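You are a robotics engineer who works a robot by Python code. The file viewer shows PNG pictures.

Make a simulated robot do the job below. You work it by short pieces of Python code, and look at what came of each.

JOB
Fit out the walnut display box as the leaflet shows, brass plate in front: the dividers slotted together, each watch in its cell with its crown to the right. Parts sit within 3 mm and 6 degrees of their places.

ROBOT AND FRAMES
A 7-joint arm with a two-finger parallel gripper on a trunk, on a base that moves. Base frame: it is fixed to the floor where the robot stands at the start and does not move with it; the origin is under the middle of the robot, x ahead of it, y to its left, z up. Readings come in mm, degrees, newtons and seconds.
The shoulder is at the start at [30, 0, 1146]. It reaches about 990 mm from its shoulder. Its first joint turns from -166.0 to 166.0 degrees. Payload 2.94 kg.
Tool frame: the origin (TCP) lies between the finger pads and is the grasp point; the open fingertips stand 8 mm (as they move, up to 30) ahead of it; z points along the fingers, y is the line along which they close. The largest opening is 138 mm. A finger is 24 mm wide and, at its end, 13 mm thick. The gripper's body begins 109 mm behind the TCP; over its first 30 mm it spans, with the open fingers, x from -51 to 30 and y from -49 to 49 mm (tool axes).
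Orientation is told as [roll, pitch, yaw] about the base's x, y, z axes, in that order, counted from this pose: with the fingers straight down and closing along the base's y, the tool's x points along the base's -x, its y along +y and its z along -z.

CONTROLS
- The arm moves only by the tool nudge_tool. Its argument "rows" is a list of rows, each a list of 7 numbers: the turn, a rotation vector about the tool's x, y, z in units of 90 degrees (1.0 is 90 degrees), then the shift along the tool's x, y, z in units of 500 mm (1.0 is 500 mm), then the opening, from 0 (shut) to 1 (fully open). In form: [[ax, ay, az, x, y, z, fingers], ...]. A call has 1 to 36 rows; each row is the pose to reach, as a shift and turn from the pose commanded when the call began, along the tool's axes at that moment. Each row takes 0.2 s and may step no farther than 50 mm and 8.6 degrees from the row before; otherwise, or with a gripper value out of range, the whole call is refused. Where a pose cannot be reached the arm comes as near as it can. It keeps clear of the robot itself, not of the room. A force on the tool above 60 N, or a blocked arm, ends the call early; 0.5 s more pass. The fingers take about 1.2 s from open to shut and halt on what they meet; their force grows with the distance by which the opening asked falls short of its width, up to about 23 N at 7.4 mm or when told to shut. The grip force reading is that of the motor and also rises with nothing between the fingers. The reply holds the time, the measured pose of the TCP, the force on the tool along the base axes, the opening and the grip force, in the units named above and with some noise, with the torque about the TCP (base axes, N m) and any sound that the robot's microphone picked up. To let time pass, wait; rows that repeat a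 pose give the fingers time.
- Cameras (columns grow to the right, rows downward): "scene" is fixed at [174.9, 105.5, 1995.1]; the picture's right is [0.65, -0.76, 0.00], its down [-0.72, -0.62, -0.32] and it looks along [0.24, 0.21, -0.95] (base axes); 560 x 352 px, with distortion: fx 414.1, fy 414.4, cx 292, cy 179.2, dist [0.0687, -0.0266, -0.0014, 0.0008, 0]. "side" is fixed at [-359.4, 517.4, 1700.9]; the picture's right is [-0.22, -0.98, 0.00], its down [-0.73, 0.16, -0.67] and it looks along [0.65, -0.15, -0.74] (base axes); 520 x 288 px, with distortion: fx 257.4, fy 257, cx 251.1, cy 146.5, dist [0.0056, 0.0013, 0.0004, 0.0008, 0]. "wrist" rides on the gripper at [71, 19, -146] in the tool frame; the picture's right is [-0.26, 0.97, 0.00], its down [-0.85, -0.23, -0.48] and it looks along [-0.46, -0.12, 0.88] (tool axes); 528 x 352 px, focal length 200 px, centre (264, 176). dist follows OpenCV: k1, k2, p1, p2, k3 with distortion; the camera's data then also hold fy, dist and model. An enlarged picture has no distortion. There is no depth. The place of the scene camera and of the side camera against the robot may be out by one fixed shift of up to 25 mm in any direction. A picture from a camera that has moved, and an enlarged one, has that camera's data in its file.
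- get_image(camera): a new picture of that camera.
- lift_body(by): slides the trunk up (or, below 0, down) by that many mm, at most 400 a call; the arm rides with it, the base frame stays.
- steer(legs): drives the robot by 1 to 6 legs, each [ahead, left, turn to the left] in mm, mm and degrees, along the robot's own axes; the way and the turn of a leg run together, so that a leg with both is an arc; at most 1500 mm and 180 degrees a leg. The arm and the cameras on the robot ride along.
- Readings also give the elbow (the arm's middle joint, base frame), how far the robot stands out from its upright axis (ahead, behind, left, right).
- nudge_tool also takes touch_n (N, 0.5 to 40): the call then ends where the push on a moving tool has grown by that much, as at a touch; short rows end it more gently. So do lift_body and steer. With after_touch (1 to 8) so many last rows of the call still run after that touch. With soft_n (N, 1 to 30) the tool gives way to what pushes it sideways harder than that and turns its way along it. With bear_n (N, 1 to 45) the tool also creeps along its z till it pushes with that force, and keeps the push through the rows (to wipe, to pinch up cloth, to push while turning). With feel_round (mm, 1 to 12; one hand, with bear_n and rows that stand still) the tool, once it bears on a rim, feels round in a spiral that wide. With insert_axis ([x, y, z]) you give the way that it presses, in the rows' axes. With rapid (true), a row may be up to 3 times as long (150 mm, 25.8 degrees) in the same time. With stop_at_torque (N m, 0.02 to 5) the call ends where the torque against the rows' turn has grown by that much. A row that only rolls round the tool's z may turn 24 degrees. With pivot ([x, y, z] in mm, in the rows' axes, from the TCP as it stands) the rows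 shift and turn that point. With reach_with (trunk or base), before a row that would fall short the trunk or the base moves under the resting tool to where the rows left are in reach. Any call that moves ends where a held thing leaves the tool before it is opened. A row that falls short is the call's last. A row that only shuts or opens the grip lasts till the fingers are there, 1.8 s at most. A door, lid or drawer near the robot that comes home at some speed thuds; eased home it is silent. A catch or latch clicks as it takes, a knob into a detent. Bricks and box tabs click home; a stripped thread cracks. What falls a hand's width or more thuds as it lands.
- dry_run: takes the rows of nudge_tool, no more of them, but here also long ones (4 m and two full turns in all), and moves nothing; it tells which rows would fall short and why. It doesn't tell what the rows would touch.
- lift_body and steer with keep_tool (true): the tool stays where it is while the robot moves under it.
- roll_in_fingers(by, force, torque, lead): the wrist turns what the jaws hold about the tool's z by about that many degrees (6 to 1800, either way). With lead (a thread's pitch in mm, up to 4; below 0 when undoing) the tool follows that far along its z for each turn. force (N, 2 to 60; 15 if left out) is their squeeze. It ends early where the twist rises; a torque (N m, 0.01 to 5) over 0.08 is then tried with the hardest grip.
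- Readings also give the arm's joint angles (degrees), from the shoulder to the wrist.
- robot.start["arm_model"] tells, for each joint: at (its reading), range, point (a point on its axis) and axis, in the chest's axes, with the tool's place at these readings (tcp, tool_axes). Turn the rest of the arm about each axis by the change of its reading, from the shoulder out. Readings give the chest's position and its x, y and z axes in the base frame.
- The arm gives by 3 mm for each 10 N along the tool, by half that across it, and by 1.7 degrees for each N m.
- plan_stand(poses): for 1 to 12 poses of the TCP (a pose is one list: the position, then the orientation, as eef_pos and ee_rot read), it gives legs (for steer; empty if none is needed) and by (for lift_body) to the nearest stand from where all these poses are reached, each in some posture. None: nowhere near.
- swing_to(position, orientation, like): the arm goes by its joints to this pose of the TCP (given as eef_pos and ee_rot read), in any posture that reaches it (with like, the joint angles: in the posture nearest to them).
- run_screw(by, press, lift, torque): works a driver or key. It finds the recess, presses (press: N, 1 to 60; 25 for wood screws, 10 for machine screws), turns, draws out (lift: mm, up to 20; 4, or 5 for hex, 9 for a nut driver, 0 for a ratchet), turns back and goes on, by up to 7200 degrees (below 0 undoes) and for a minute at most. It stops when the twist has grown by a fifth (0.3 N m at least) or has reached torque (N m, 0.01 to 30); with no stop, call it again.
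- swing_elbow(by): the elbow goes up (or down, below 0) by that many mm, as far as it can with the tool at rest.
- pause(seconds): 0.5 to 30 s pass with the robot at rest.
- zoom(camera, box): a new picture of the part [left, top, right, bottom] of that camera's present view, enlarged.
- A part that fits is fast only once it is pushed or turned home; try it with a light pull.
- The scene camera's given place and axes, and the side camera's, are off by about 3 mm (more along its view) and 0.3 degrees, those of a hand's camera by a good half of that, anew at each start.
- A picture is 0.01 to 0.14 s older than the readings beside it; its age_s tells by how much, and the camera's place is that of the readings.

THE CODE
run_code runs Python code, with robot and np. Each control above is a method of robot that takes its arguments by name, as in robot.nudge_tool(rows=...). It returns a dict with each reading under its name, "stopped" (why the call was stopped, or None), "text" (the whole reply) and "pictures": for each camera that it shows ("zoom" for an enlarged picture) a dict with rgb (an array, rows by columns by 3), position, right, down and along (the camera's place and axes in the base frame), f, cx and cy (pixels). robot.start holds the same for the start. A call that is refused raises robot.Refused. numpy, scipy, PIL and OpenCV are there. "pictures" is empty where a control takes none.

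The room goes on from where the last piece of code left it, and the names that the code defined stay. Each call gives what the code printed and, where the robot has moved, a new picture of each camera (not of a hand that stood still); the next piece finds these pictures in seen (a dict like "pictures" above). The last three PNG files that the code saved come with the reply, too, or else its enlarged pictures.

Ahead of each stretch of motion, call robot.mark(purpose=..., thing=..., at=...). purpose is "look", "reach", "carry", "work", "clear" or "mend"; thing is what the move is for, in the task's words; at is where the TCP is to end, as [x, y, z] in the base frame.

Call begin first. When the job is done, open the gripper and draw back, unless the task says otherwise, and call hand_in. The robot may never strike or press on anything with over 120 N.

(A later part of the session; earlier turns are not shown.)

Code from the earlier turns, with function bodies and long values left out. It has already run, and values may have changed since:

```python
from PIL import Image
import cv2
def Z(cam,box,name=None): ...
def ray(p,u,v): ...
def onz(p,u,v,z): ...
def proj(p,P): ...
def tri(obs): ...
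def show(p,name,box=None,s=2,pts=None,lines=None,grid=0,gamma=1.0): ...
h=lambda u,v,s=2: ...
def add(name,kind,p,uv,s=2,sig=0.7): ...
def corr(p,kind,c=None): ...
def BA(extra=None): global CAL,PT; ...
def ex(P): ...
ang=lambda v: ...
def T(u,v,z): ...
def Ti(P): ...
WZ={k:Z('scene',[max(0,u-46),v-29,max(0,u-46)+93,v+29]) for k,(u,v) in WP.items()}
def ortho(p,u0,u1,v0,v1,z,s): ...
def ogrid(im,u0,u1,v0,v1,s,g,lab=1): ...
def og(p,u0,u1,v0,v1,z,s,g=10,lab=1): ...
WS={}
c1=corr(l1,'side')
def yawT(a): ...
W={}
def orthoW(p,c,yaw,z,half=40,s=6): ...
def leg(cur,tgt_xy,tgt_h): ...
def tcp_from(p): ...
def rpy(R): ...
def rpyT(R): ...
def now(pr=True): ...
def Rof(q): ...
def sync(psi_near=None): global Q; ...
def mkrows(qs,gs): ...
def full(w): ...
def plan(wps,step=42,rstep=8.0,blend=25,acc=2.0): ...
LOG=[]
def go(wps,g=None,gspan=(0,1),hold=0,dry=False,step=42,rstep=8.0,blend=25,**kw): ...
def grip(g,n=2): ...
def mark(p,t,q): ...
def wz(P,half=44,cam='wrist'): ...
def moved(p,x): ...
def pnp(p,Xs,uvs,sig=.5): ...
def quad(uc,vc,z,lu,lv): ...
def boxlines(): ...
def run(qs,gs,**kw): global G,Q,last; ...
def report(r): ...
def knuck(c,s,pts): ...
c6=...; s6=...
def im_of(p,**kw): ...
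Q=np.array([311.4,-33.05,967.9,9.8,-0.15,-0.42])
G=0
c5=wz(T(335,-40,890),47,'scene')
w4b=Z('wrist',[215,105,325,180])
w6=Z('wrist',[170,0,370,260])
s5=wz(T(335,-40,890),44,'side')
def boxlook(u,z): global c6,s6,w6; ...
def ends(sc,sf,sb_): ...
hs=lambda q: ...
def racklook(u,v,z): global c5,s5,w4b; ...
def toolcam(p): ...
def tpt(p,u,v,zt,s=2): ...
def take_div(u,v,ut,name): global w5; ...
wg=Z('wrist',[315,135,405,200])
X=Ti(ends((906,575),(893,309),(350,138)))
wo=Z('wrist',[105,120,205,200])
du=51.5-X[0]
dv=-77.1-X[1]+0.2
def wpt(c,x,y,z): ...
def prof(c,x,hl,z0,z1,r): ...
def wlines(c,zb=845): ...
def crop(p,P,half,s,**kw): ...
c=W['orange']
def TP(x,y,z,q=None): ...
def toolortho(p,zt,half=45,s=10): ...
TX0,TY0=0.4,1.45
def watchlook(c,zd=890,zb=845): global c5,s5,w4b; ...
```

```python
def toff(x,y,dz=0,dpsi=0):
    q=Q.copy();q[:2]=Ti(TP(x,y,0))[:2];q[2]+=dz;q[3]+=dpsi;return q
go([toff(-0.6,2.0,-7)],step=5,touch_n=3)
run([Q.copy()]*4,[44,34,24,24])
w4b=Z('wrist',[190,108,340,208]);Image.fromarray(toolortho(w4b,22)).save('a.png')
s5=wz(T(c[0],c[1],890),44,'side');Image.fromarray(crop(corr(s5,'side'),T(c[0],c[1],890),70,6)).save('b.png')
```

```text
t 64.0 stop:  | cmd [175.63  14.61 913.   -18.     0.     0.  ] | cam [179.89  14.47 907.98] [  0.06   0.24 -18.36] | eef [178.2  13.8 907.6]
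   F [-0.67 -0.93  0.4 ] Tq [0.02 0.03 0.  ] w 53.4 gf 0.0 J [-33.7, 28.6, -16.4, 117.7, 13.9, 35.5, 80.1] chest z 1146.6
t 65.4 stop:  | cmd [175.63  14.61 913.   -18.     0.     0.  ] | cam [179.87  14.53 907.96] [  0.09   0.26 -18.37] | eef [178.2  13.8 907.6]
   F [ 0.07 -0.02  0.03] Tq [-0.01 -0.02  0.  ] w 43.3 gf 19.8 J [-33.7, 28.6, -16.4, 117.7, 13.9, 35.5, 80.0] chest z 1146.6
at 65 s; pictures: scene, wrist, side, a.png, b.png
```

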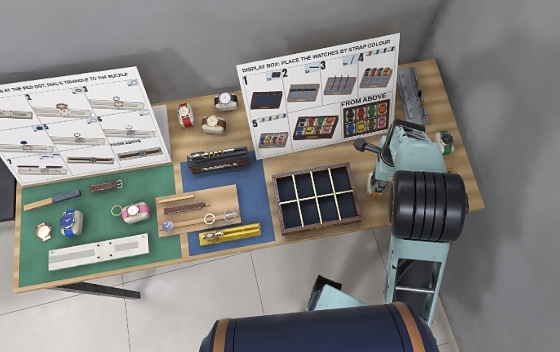

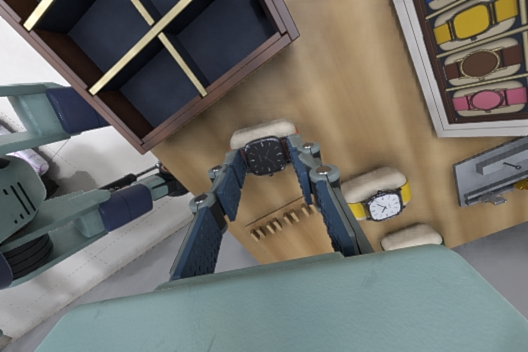

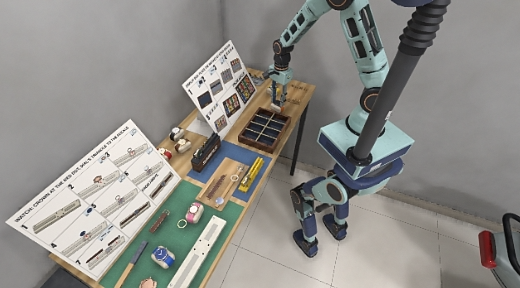

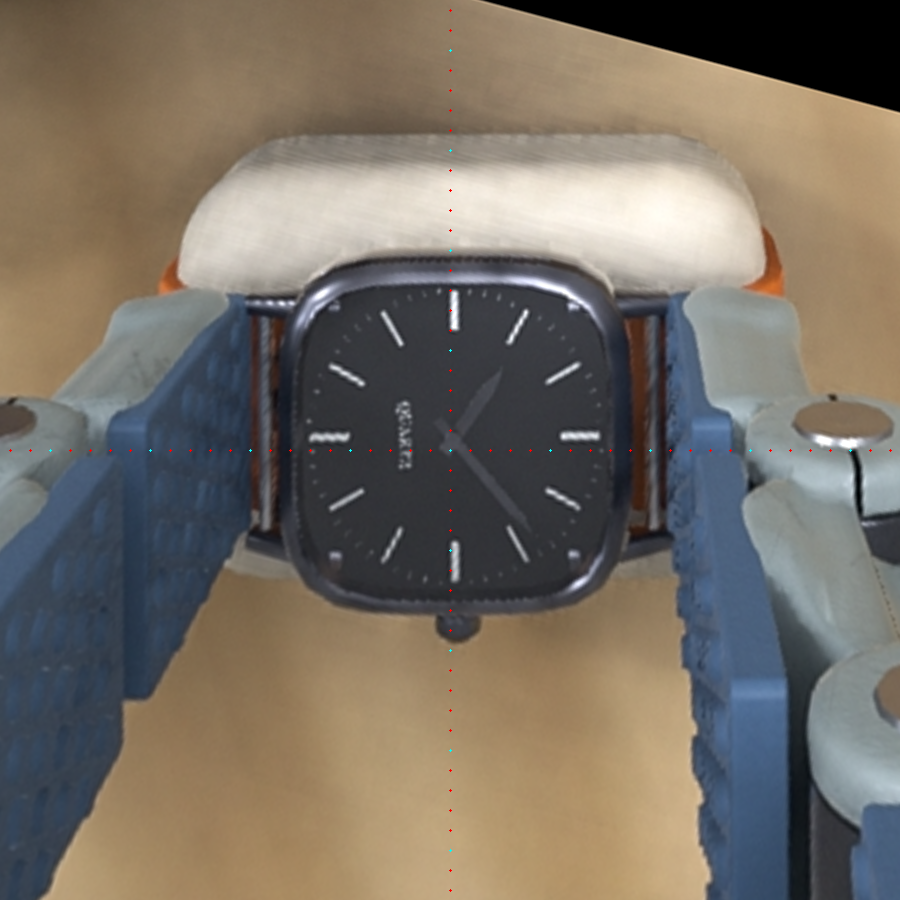

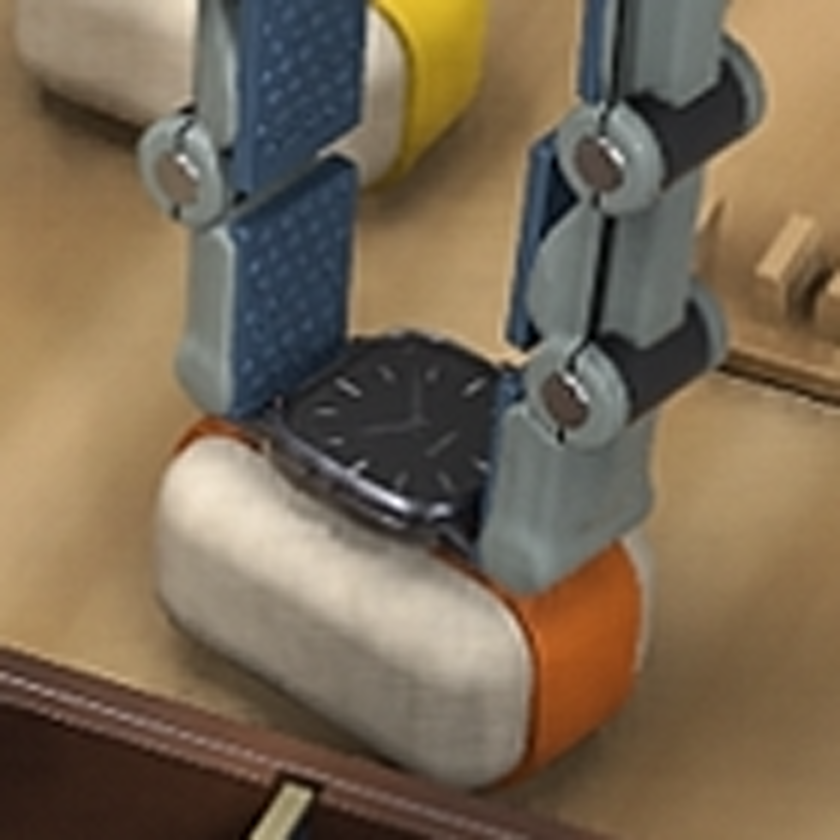

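```python
mark('carry','orange watch',(77.5,37.7,920))
go([Q+[0,0,12,0,0,0]],step=6)
w4b=Z('wrist',[190,108,340,208]);Image.fromarray(toolortho(w4b,22)).save('a.png')
s5=wz(T(c[0],c[1],890),44,'side');Image.fromarray(crop(corr(s5,'side'),T(c[0],c[1],890),70,6)).save('b.png')
```

```text
t 66.6 stop:  | cmd [175.63  14.61 925.   -18.     0.     0.  ] | cam [179.96  14.87 919.74] [ -0.08   0.23 -18.37] | eef [178.42  14.49 919.9 ]
   F [-0.61 -0.36 -0.9 ] Tq [0.   0.01 0.01] w 43.3 gf 20.0 J [-34.2, 27.2, -17.0, 117.4, 13.2, 37.2, 80.7] chest z 1146.6
at 67 s; pictures: scene, wrist, side, a.png, b.png
```

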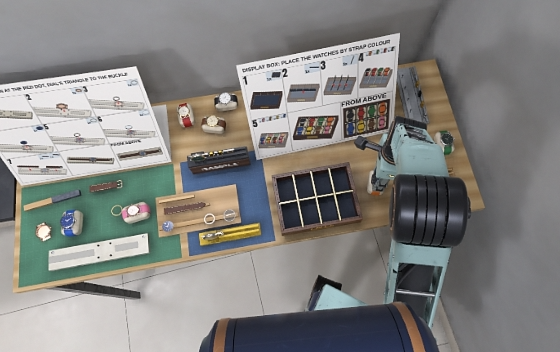

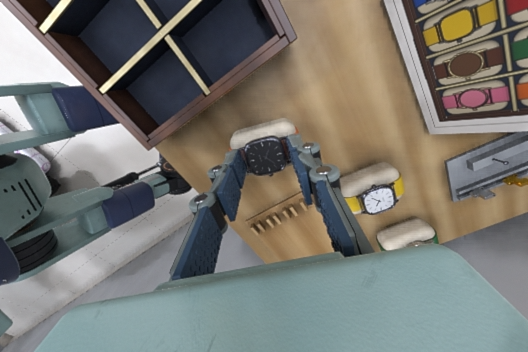

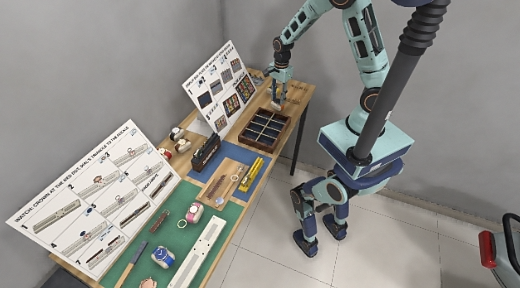

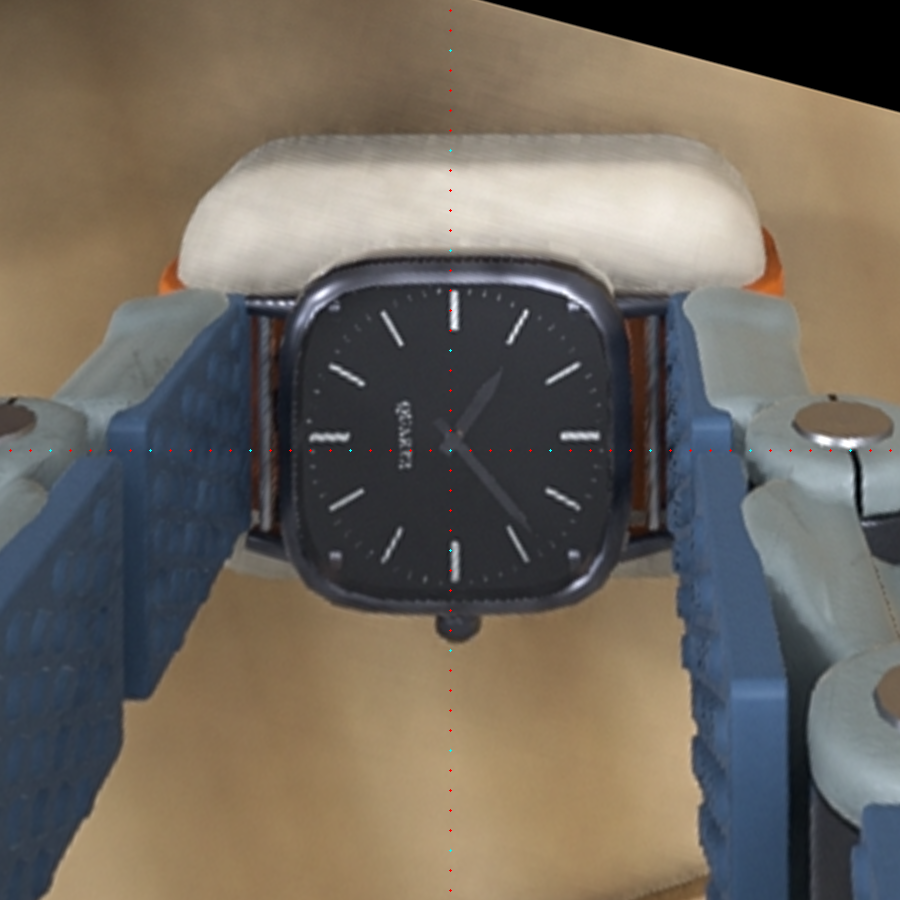

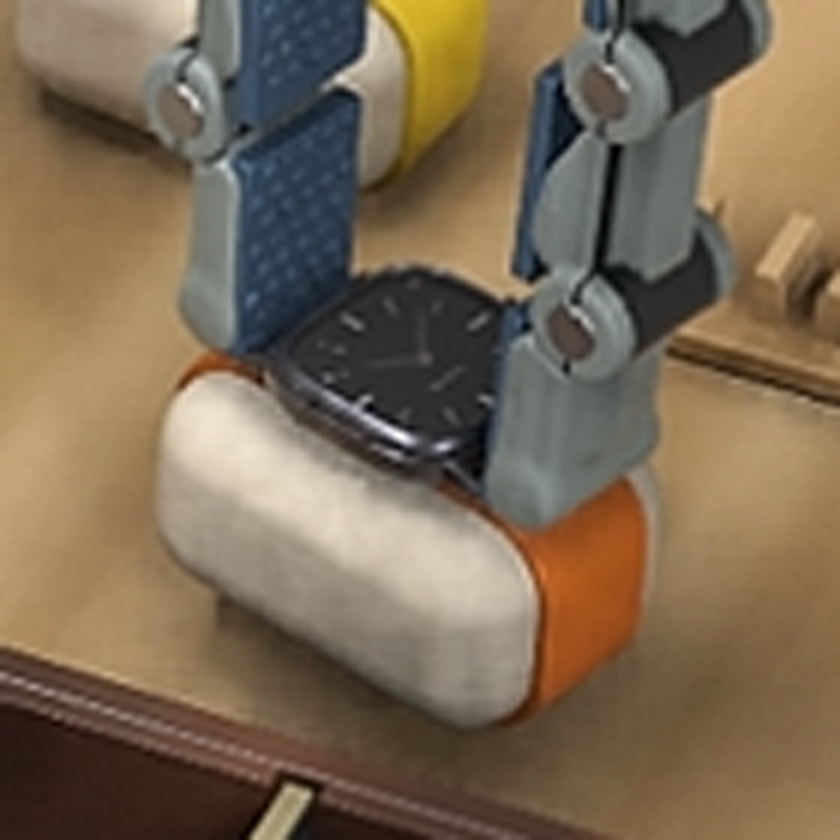

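```python
CELL={'black':(-77.6,37.7),'red':(-25.9,37.7),'green':(25.8,37.7),'orange':(77.5,37.7),'blue':(-77.6,-37.9),'yellow':(-25.9,-37.9),'brown':(25.8,-37.9),'pink':(77.5,-37.9)}
go([(Q[0],Q[1],970,Q[3]),(78.7,40,970,0),(78.7,40,955,0)],step=26,blend=14,hold=1)
def dialpts(c,z): return [wpt(c,x,y,z) for x,y in((0,0),(12.5,0),(-12.5,0),(0,12.5),(0,-12.5))]
def divlines(): return [quad(0,0,880.3,209.6,4)]+[quad(u,0,880.3,4,154) for u in(-51.7,0,51.7)]
def celllook(k,zb):
    global c6,s6,w6,CO
    c=[*CELL[k],0];X=T(c[0],c[1],zb+20)
    c6=wz(X,47,'scene');s6=wz(X,44,'side');w6=Z('wrist',[150,70,380,223])
    L=wlines(c,zb)[:1]+boxlines()[:1]
    CO=[]
    for p,kind,half in((c6,'scene',140),(s6,'side',100)):
        q=proj(corr(p,kind),X)[0].astype(int);H,Wd=p['rgb'].shape[:2];CO.append([int(np.clip(q[0]-half,0,Wd-2*half)),int(np.clip(q[1]-half,0,H-2*half))])
    Image.fromarray(np.hstack([crop(corr(c6,'scene'),X,140,2.5,pts=dialpts(c,zb+45),lines=L),crop(corr(s6,'side'),X,100,3.5,pts=dialpts(c,zb+45),lines=L)])).save('b.png')
    show(w6,'a.png',gamma=.7)
celllook('orange',887)
```

```text
t 68.6 stop:  | cmd [ 78.7  40.  955.    0.    0.    0. ] | cam [ 81.42  39.72 950.55] [-0.02  0.46 -0.55] | eef [ 79.67  39.71 951.  ]
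   F [ 0.34 -0.11 -1.6 ] Tq [ 0.01 -0.    0.  ] w 43.3 gf 19.5 J [-43.4, 24.2, -12.2, 114.8, 8.0, 41.9, 80.7] chest z 1146.6
at 69 s; pictures: scene, wrist, side, b.png, a.png
```

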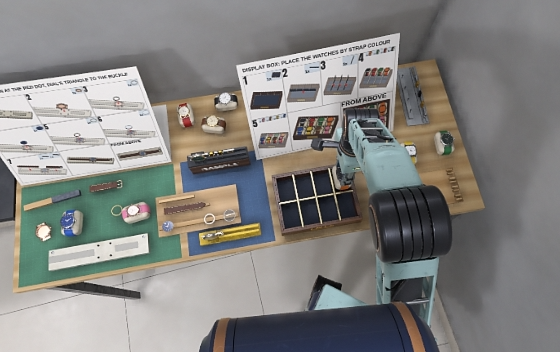

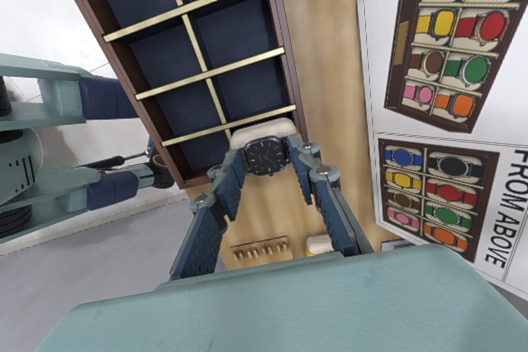

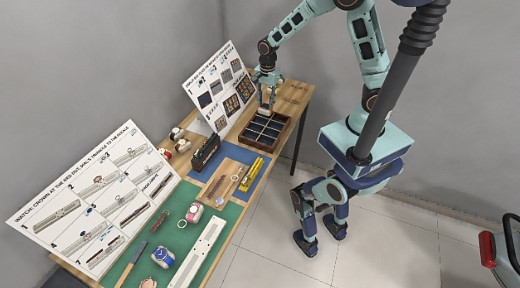

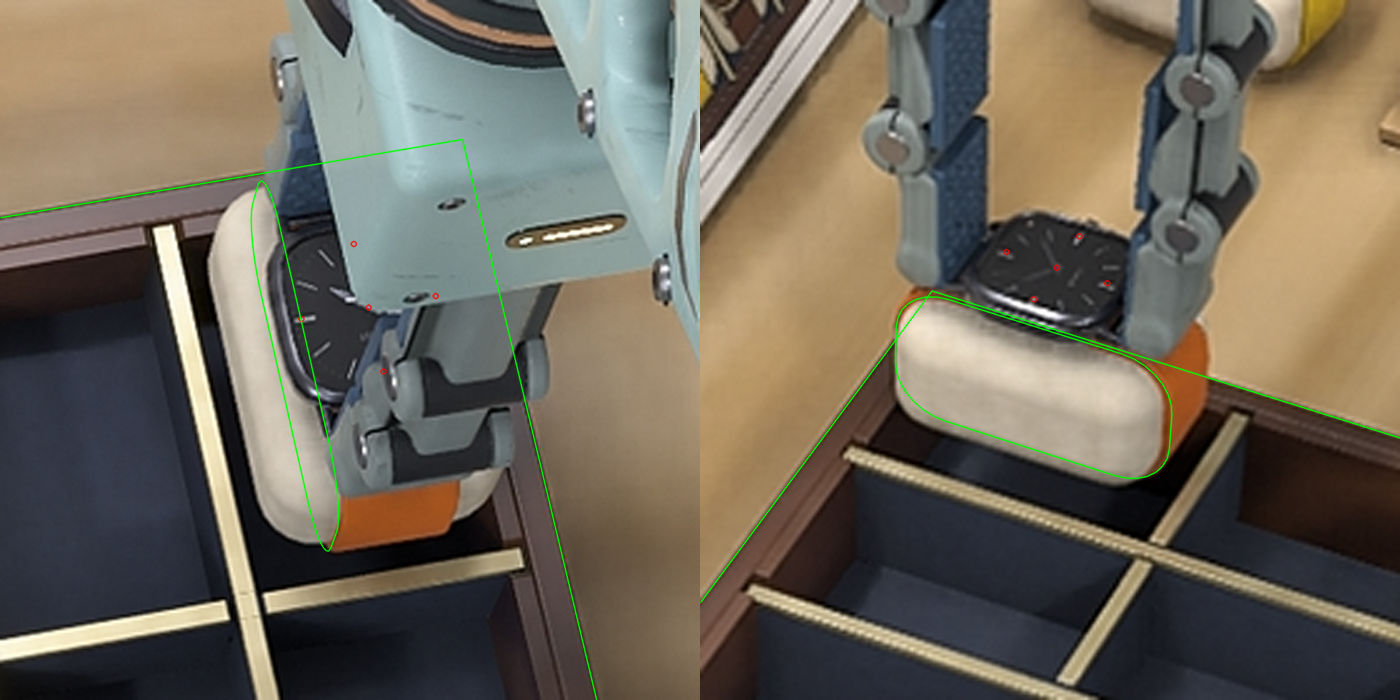

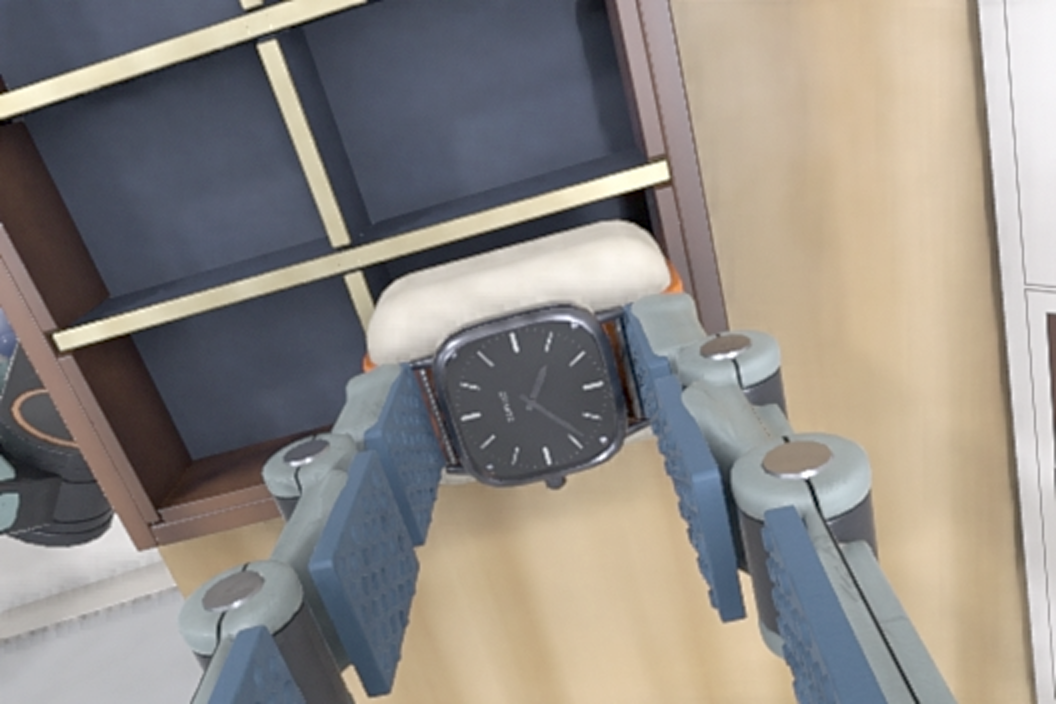

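```python
r=go([(78.5,39.8,948,0.2),(78.5,39.8,918.5,0.2)],step=6,blend=2,touch_n=4)
celllook('orange',852)
```

```text
t 71.0 stop: stopped in row 8: the force on the tool changed by as much as was asked; the commanded pos | cmd [ 78.5   39.8  920.24   0.2    0.     0.  ] | cam [ 79.91  38.17 915.39] [-0.08  0.36 -0.1 ] | eef [ 80.31  39.72 916.7 ]
   F [0.74 0.99 0.  ] Tq [ 0.01 -0.    0.  ] w 43.3 gf 19.7 J [-42.5, 28.1, -11.1, 115.7, 9.3, 37.0, 79.2] chest z 1146.5
at 71 s; pictures: scene, wrist, side, b.png, a.png
```

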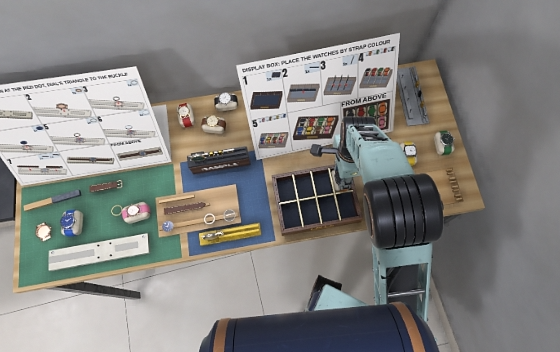

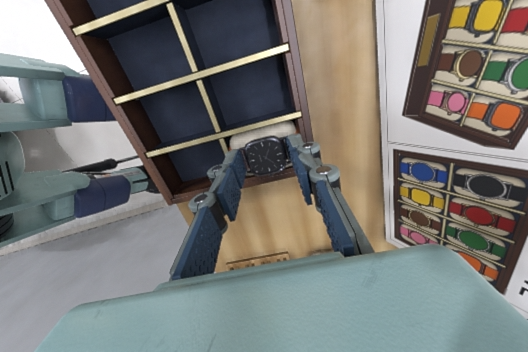

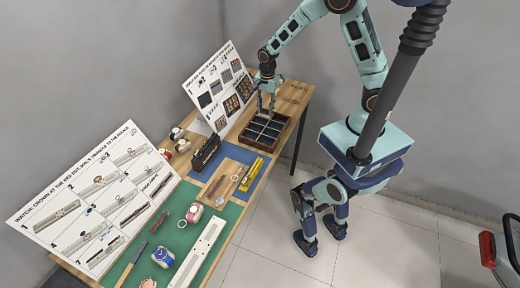

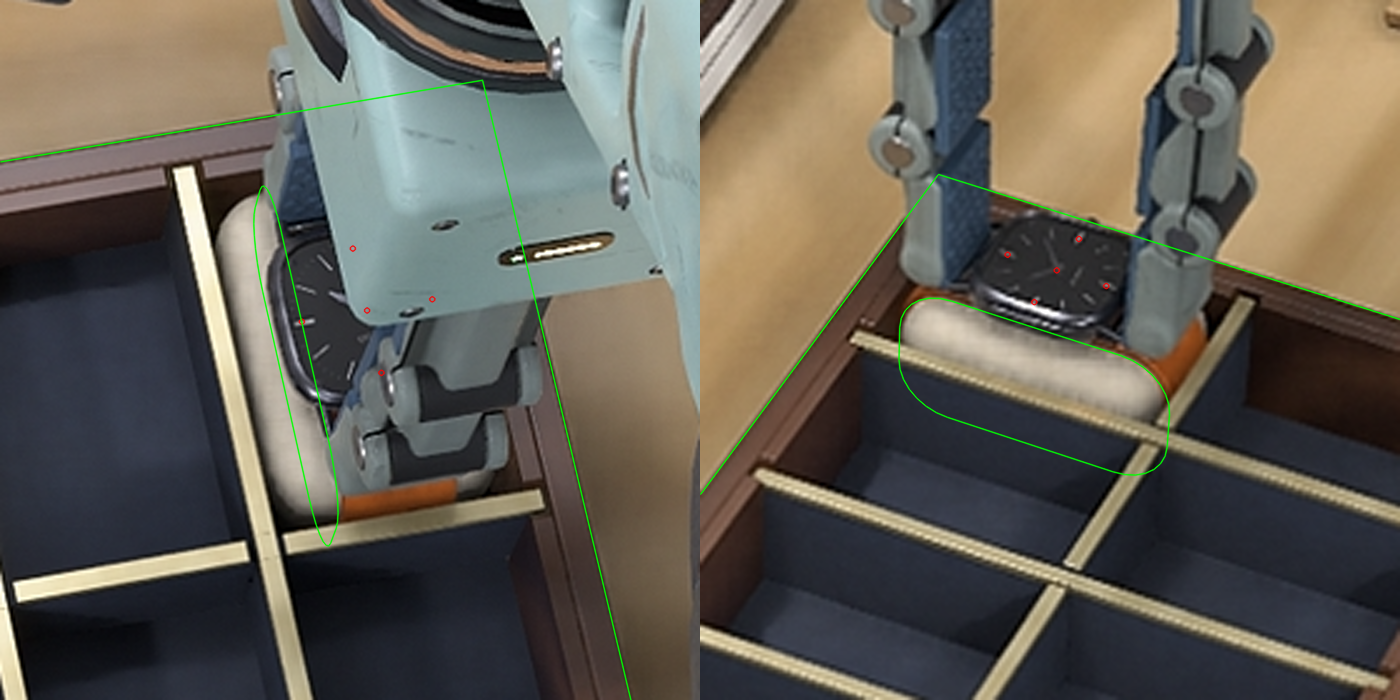

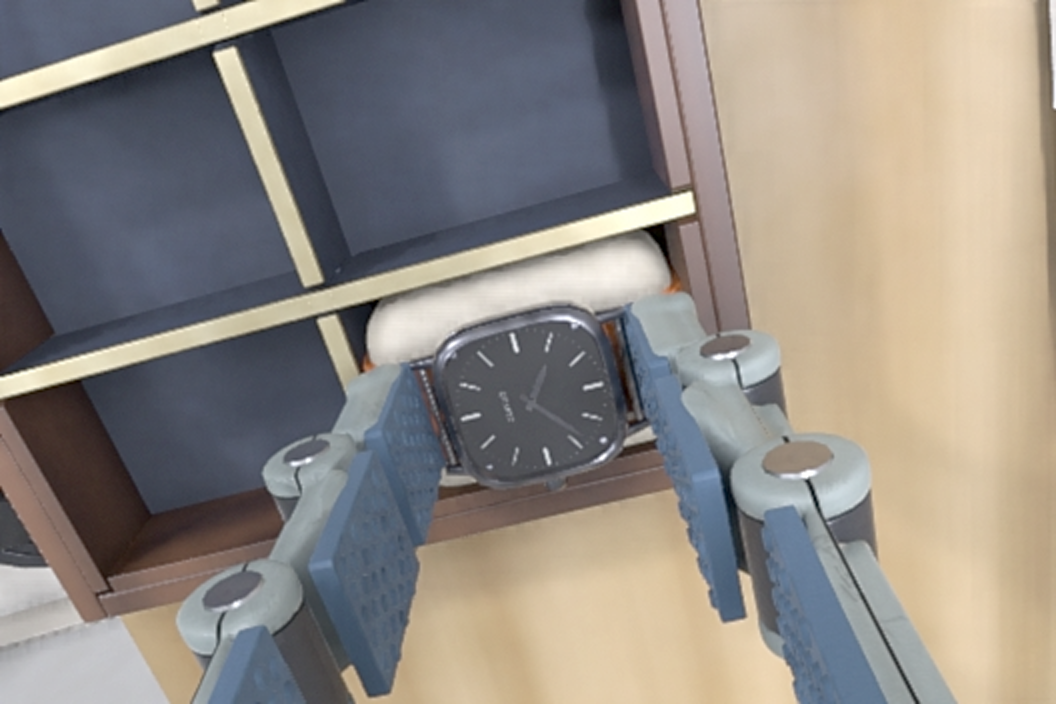

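```python
def release(k):
    mark('clear',k+' watch',(Q[0],Q[1],960));grip(54,1)
release('orange')
c=W['green']
mark('reach','green watch',(c[0],c[1],913))
go([(Q[0],Q[1],965,Q[3]),(c[0]+.5,c[1]+3.5,965,c[2]),(c[0]+.5,c[1]+3.5,922,c[2])],step=42,blend=22)
watchlook(c)
```

```text
t 71.6 stop:  | cmd [ 78.5   39.8  920.24   0.2    0.     0.  ] | cam [ 79.88  38.14 915.38] [-0.1   0.37 -0.11] | eef [ 80.29  39.58 916.6 ]
   F [ 0.24 -0.19  0.19] Tq [ 0.03 -0.03 -0.04] w 53.6 gf 0.0 J [-42.5, 28.1, -11.1, 115.7, 9.3, 37.0, 79.1] chest z 1146.6
t 74.6 stop:  | cmd [400.69 103.35 922.    -4.     0.     0.  ] | cam [403.86 102.45 917.24] [ 0.08  0.27 -4.14] | eef [401.88 101.25 919.2 ]
   F [-0.61 -0.36  0.5 ] Tq [-0.01 -0.02 -0.02] w 53.6 gf 0.0 J [-9.6, 49.6, -14.0, 75.3, 13.0, 56.9, 51.2] chest z 1146.6
at 75 s; pictures: scene, wrist, side, b.png, a.png
```

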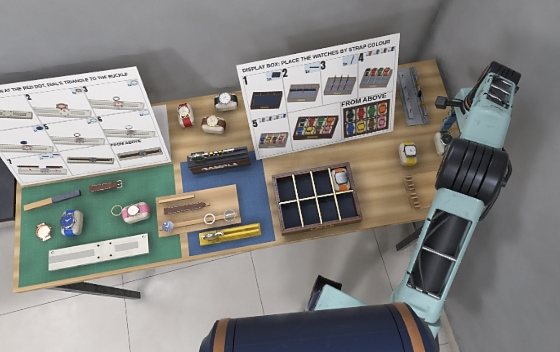

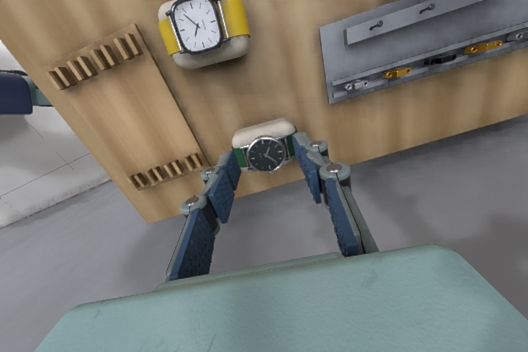

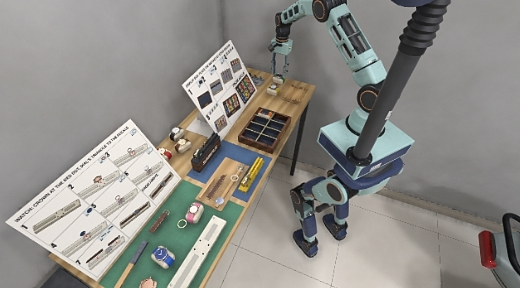

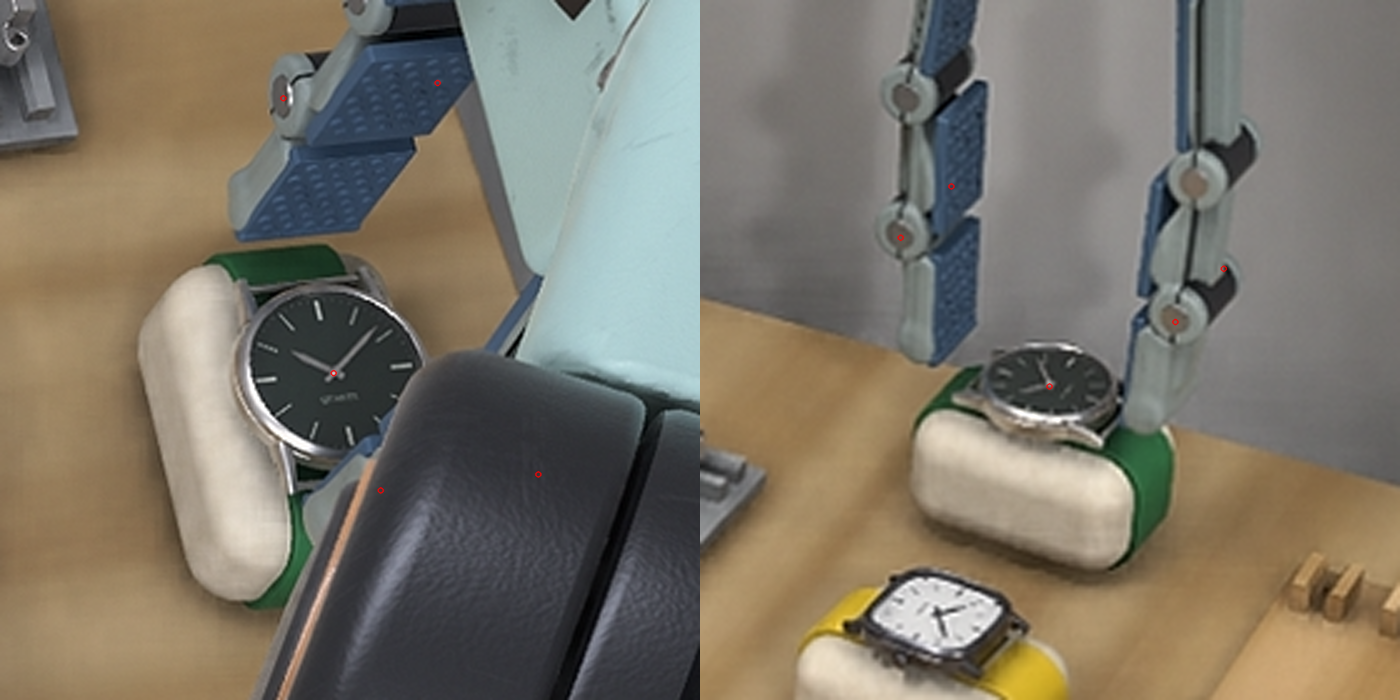

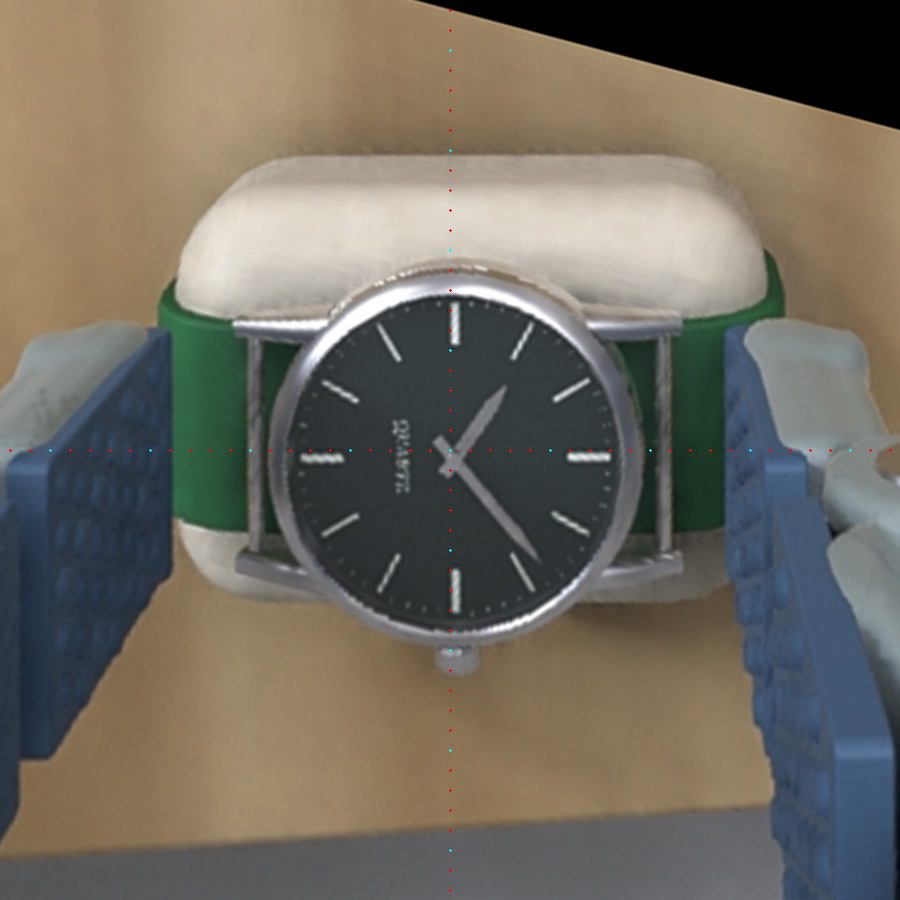

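```python
def gripwatch(x,y,dz,dpsi=0):
    global wg0
    go([toff(x,y,dz,dpsi)],step=5,touch_n=3)
    run([Q.copy()]*4,[44,34,24,24])
    wg0=Z('wrist',[190,108,340,208]);Image.fromarray(toolortho(wg0,22,40,8)).save('c.png')
    return 36<last['gripper_width']<48
def carry(k,wps,step=34,blend=22,rstep=8):
    mark('carry',k+' watch',(*CELL[k],920))
    qs=[Q+[0,0,d,0,0,0] for d in(2,6)];Q0=Q.copy();Q[2]+=6
    qs+=list(plan(wps,step,rstep,blend));Q[:]=Q0;qs.append(qs[-1])
    return run(qs,[G]*len(qs))
if gripwatch(-0.7,0.3,-11.5):
    carry('green',[(Q[0],Q[1],985,Q[3]),(26.8,39.8,985,0.2),(26.8,39.8,955,0.2)])
    celllook('green',887)
```

```text
t 75.9 stop:  | cmd [401.41 103.6  910.5   -4.     0.     0.  ] | cam [404.39 102.43 905.93] [ 0.04  0.29 -4.15] | eef [403.69 102.98 906.1 ]
   F [0.64 0.   1.8 ] Tq [-0.06 -0.04 -0.02] w 53.6 gf 0.2 J [-9.5, 50.7, -13.8, 75.2, 13.2, 55.8, 51.1] chest z 1146.6
t 77.3 stop:  | cmd [401.41 103.6  910.5   -4.     0.     0.  ] | cam [404.48 102.38 906.35] [ 0.02  0.2  -4.13] | eef [403.69 102.98 906.6 ]
   F [-0.22  0.03  2.44] Tq [-0.03  0.03  0.03] w 45.9 gf 21.4 J [-9.5, 50.6, -13.9, 75.2, 13.1, 55.8, 51.2] chest z 1146.6
t 81.4 stop:  | cmd [ 26.8  39.8 955.    0.2   0.    0. ] | cam [ 30.56  39.01 949.99] [-0.2   0.23 -0.27] | eef [ 29.16  39.43 949.4 ]
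   F [-0.16  0.51 -0.7 ] Tq [-0.02 -0.    0.05] w 45.9 gf 21.1 J [-48.2, 24.2, -9.7, 114.7, 6.5, 41.7, 88.4] chest z 1146.6
at 81 s; pictures: scene, wrist, side, c.png, b.png, a.png
```

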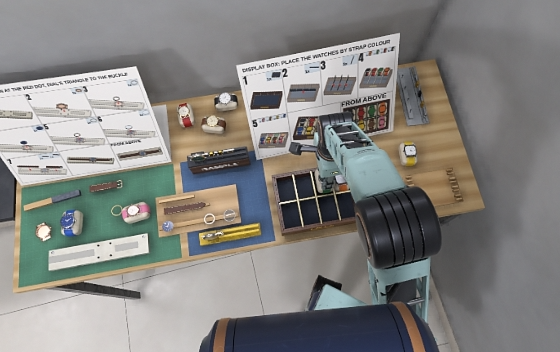

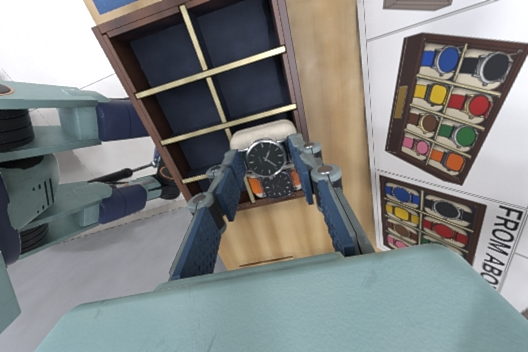

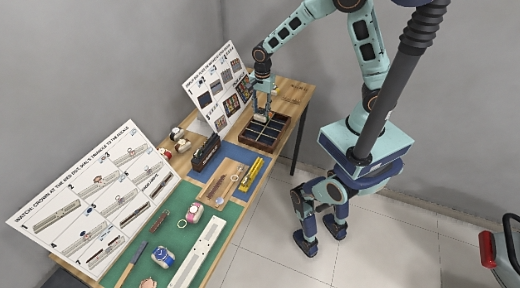

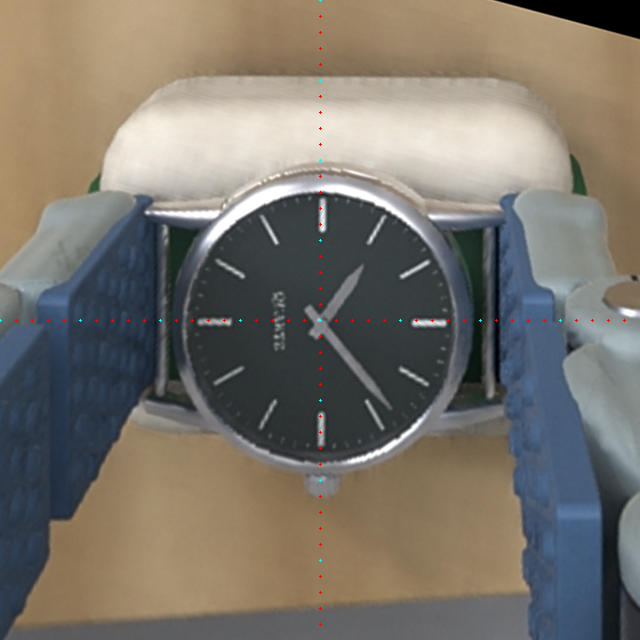

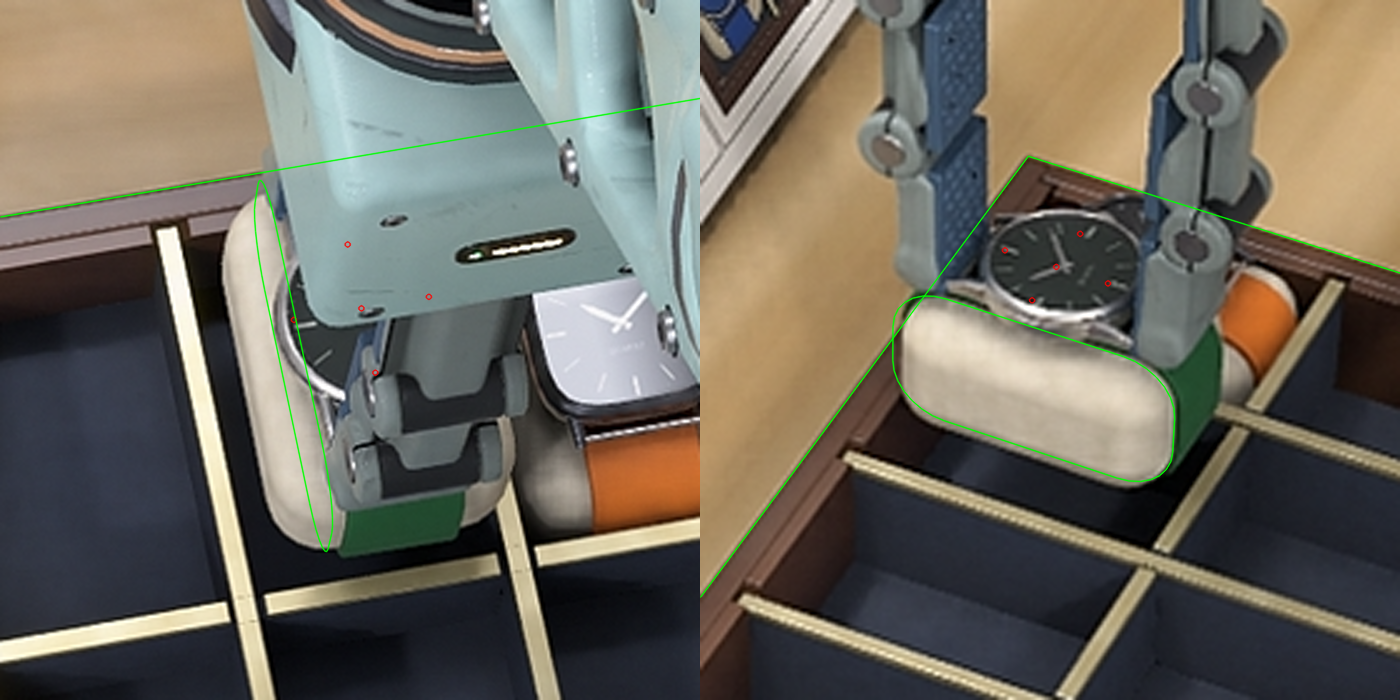

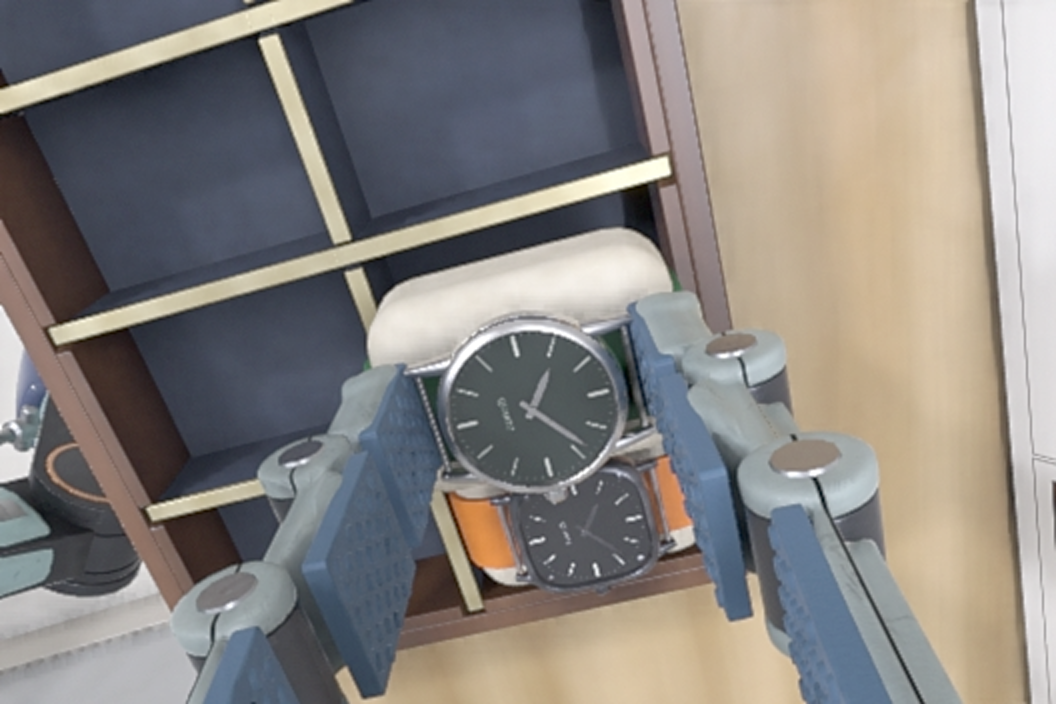

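```python
def lower(k,du,dv,dz=0,dpsi=0):
    q=Q+[du,dv,0,dpsi,0,0]
    r=go([q+[0,0,-5,0,0,0],q+[0,0,-37.5+dz,0,0,0]],step=6,blend=2,touch_n=4)
    celllook(k,852);return r
r=lower('green',-1.8,1.2,0.6,0.2)
```

```text
t 83.8 stop: stopped in row 9: the force on the tool changed by as much as was asked; the commanded pos | cmd [ 25.    41.   920.02   0.4    0.     0.  ] | cam [ 27.98  40.27 914.43] [-0.06  0.31 -0.13] | eef [ 26.51  40.63 915.  ]
   F [ 0.1  -1.08  1.3 ] Tq [ 0.   -0.02  0.02] w 45.9 gf 20.6 J [-47.8, 28.3, -9.0, 115.3, 7.6, 37.0, 87.9] chest z 1146.5
at 84 s; pictures: scene, wrist, side, b.png, a.png
```

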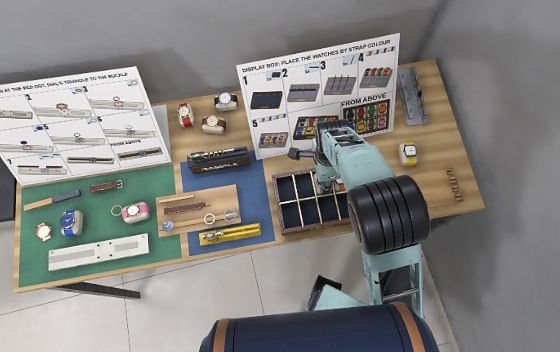

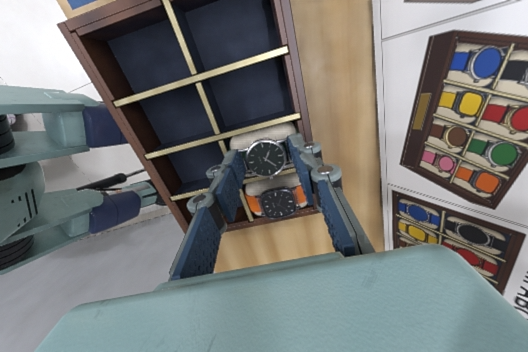

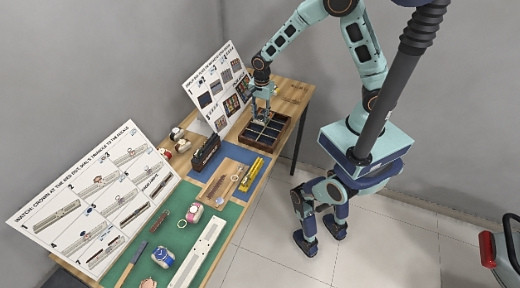

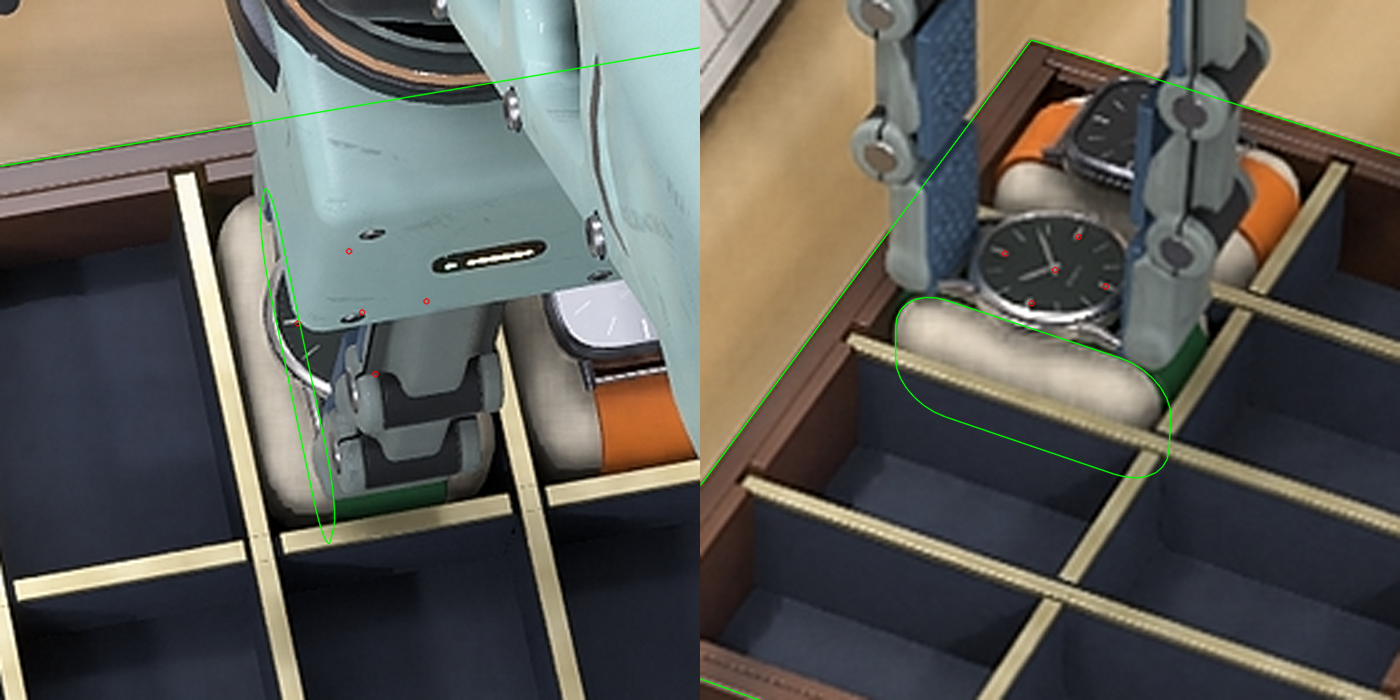

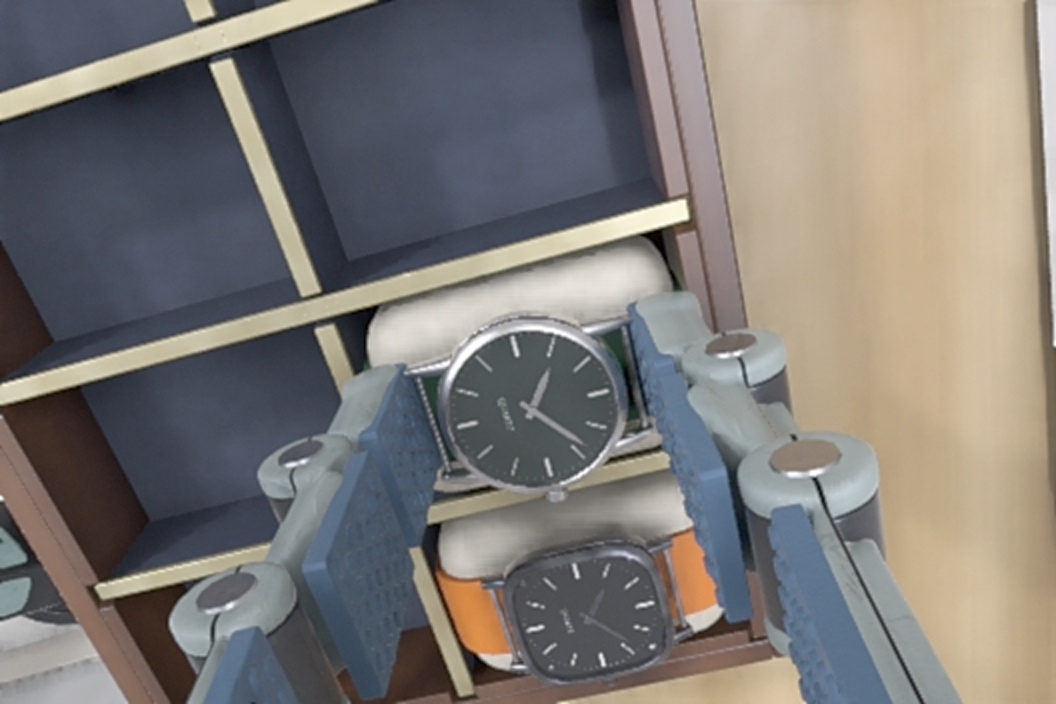

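```python
print('strut',Ti(onz(c1,*h(408,432),848)))
release('green')
go([Q+[0,0,25,0,0,0],(Q[0],Q[1],1010,25)],step=36,blend=10)
mark('reach','red watch',(-250,87,1010))
cur=np.r_[last['chest position'][:2],15.0];L=leg(cur,T(-231,-372,0),15);print(Ti([*cur[:2],0]),L)
r=last=robot.steer(legs=[L]);print(r['text'])
m0=(LOG[-1][1]+LOG[-1][2])/2;report(r);m1=(LOG[-1][1]+LOG[-1][2])/2
print(Ti(r['chest position']),m1-m0,ang(r['chest axes'][0]))
```

```text
strut [-74.68 333.73 848.  ]
t 84.5 stop:  | cmd [ 25.    41.   920.02   0.4    0.     0.  ] | cam [ 27.68  40.93 914.97] [-0.08  0.21  0.16] | eef [ 26.65  41.26 915.1 ]
   F [ 0.    0.   -0.14] Tq [0.01 0.03 0.  ] w 53.5 gf 0.0 J [-47.7, 28.3, -8.9, 115.2, 7.5, 37.0, 87.6] chest z 1146.6
t 86.2 stop:  | cmd [  25.   41. 1010.   25.    0.    0.] | cam [  30.09   40.67 1005.43] [ 0.22  0.08 24.7 ] | eef [  28.24   40.1  1007.3 ]
   F [-0.23 -0.19 -0.5 ] Tq [0.   0.03 0.  ] w 53.5 gf 0.1 J [-44.6, 18.2, -5.1, 111.7, 2.2, 50.0, 67.4] chest z 1146.6
[  43.95 -418.32    0.  ] [-123.91912855432142, 249.76830987146303, 0.0]
t: 89.0
eef_pos: [346.2, 483.1, 1007.3]
ee_rot: [0.1, 0.1, -14.5]
force: [-0.6, 0.3, 1.3]
torque: [0.01, -0.03, -0.01]
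gripper_width: 53.5
grasp_force: 0.1
joint angles: [-44.6, 18.2, -5.1, 111.8, 2.2, 49.9, 67.5]
elbow: [173.3, 245.6, 1476.8]
trunk travel left (down, up): [-367.0, 87.0]
robot x, y, heading: [68.5, 117.5, 14.6]
stands out: [415.0, 283.0, 357.0, 283.0]
chest position: [66.4, 119.1, 1146.4]
chest axes: [[0.9675, 0.2529, -0.0001], [-0.2529, 0.9675, 0.0002], [0.0002, -0.0002, 1.0]]
t 89.0 stop:  | cmd [  25.   41. 1010.   25.    0.    0.] | cam [-240.25   86.53 1007.66] [ 0.23  0.13 24.31] | eef [-240.01   87.11 1007.3 ]
   F [-0.65 -0.15  1.3 ] Tq [ 0.03 -0.02 -0.01] w 53.5 gf 0.1 J [-44.6, 18.2, -5.1, 111.8, 2.2, 49.9, 67.5] chest z 1146.4
[-227.98 -371.85 1146.4 ] [-269.29   46.44    1.12] 14.649076066308249
at 89 s; pictures: scene, wrist, side
```

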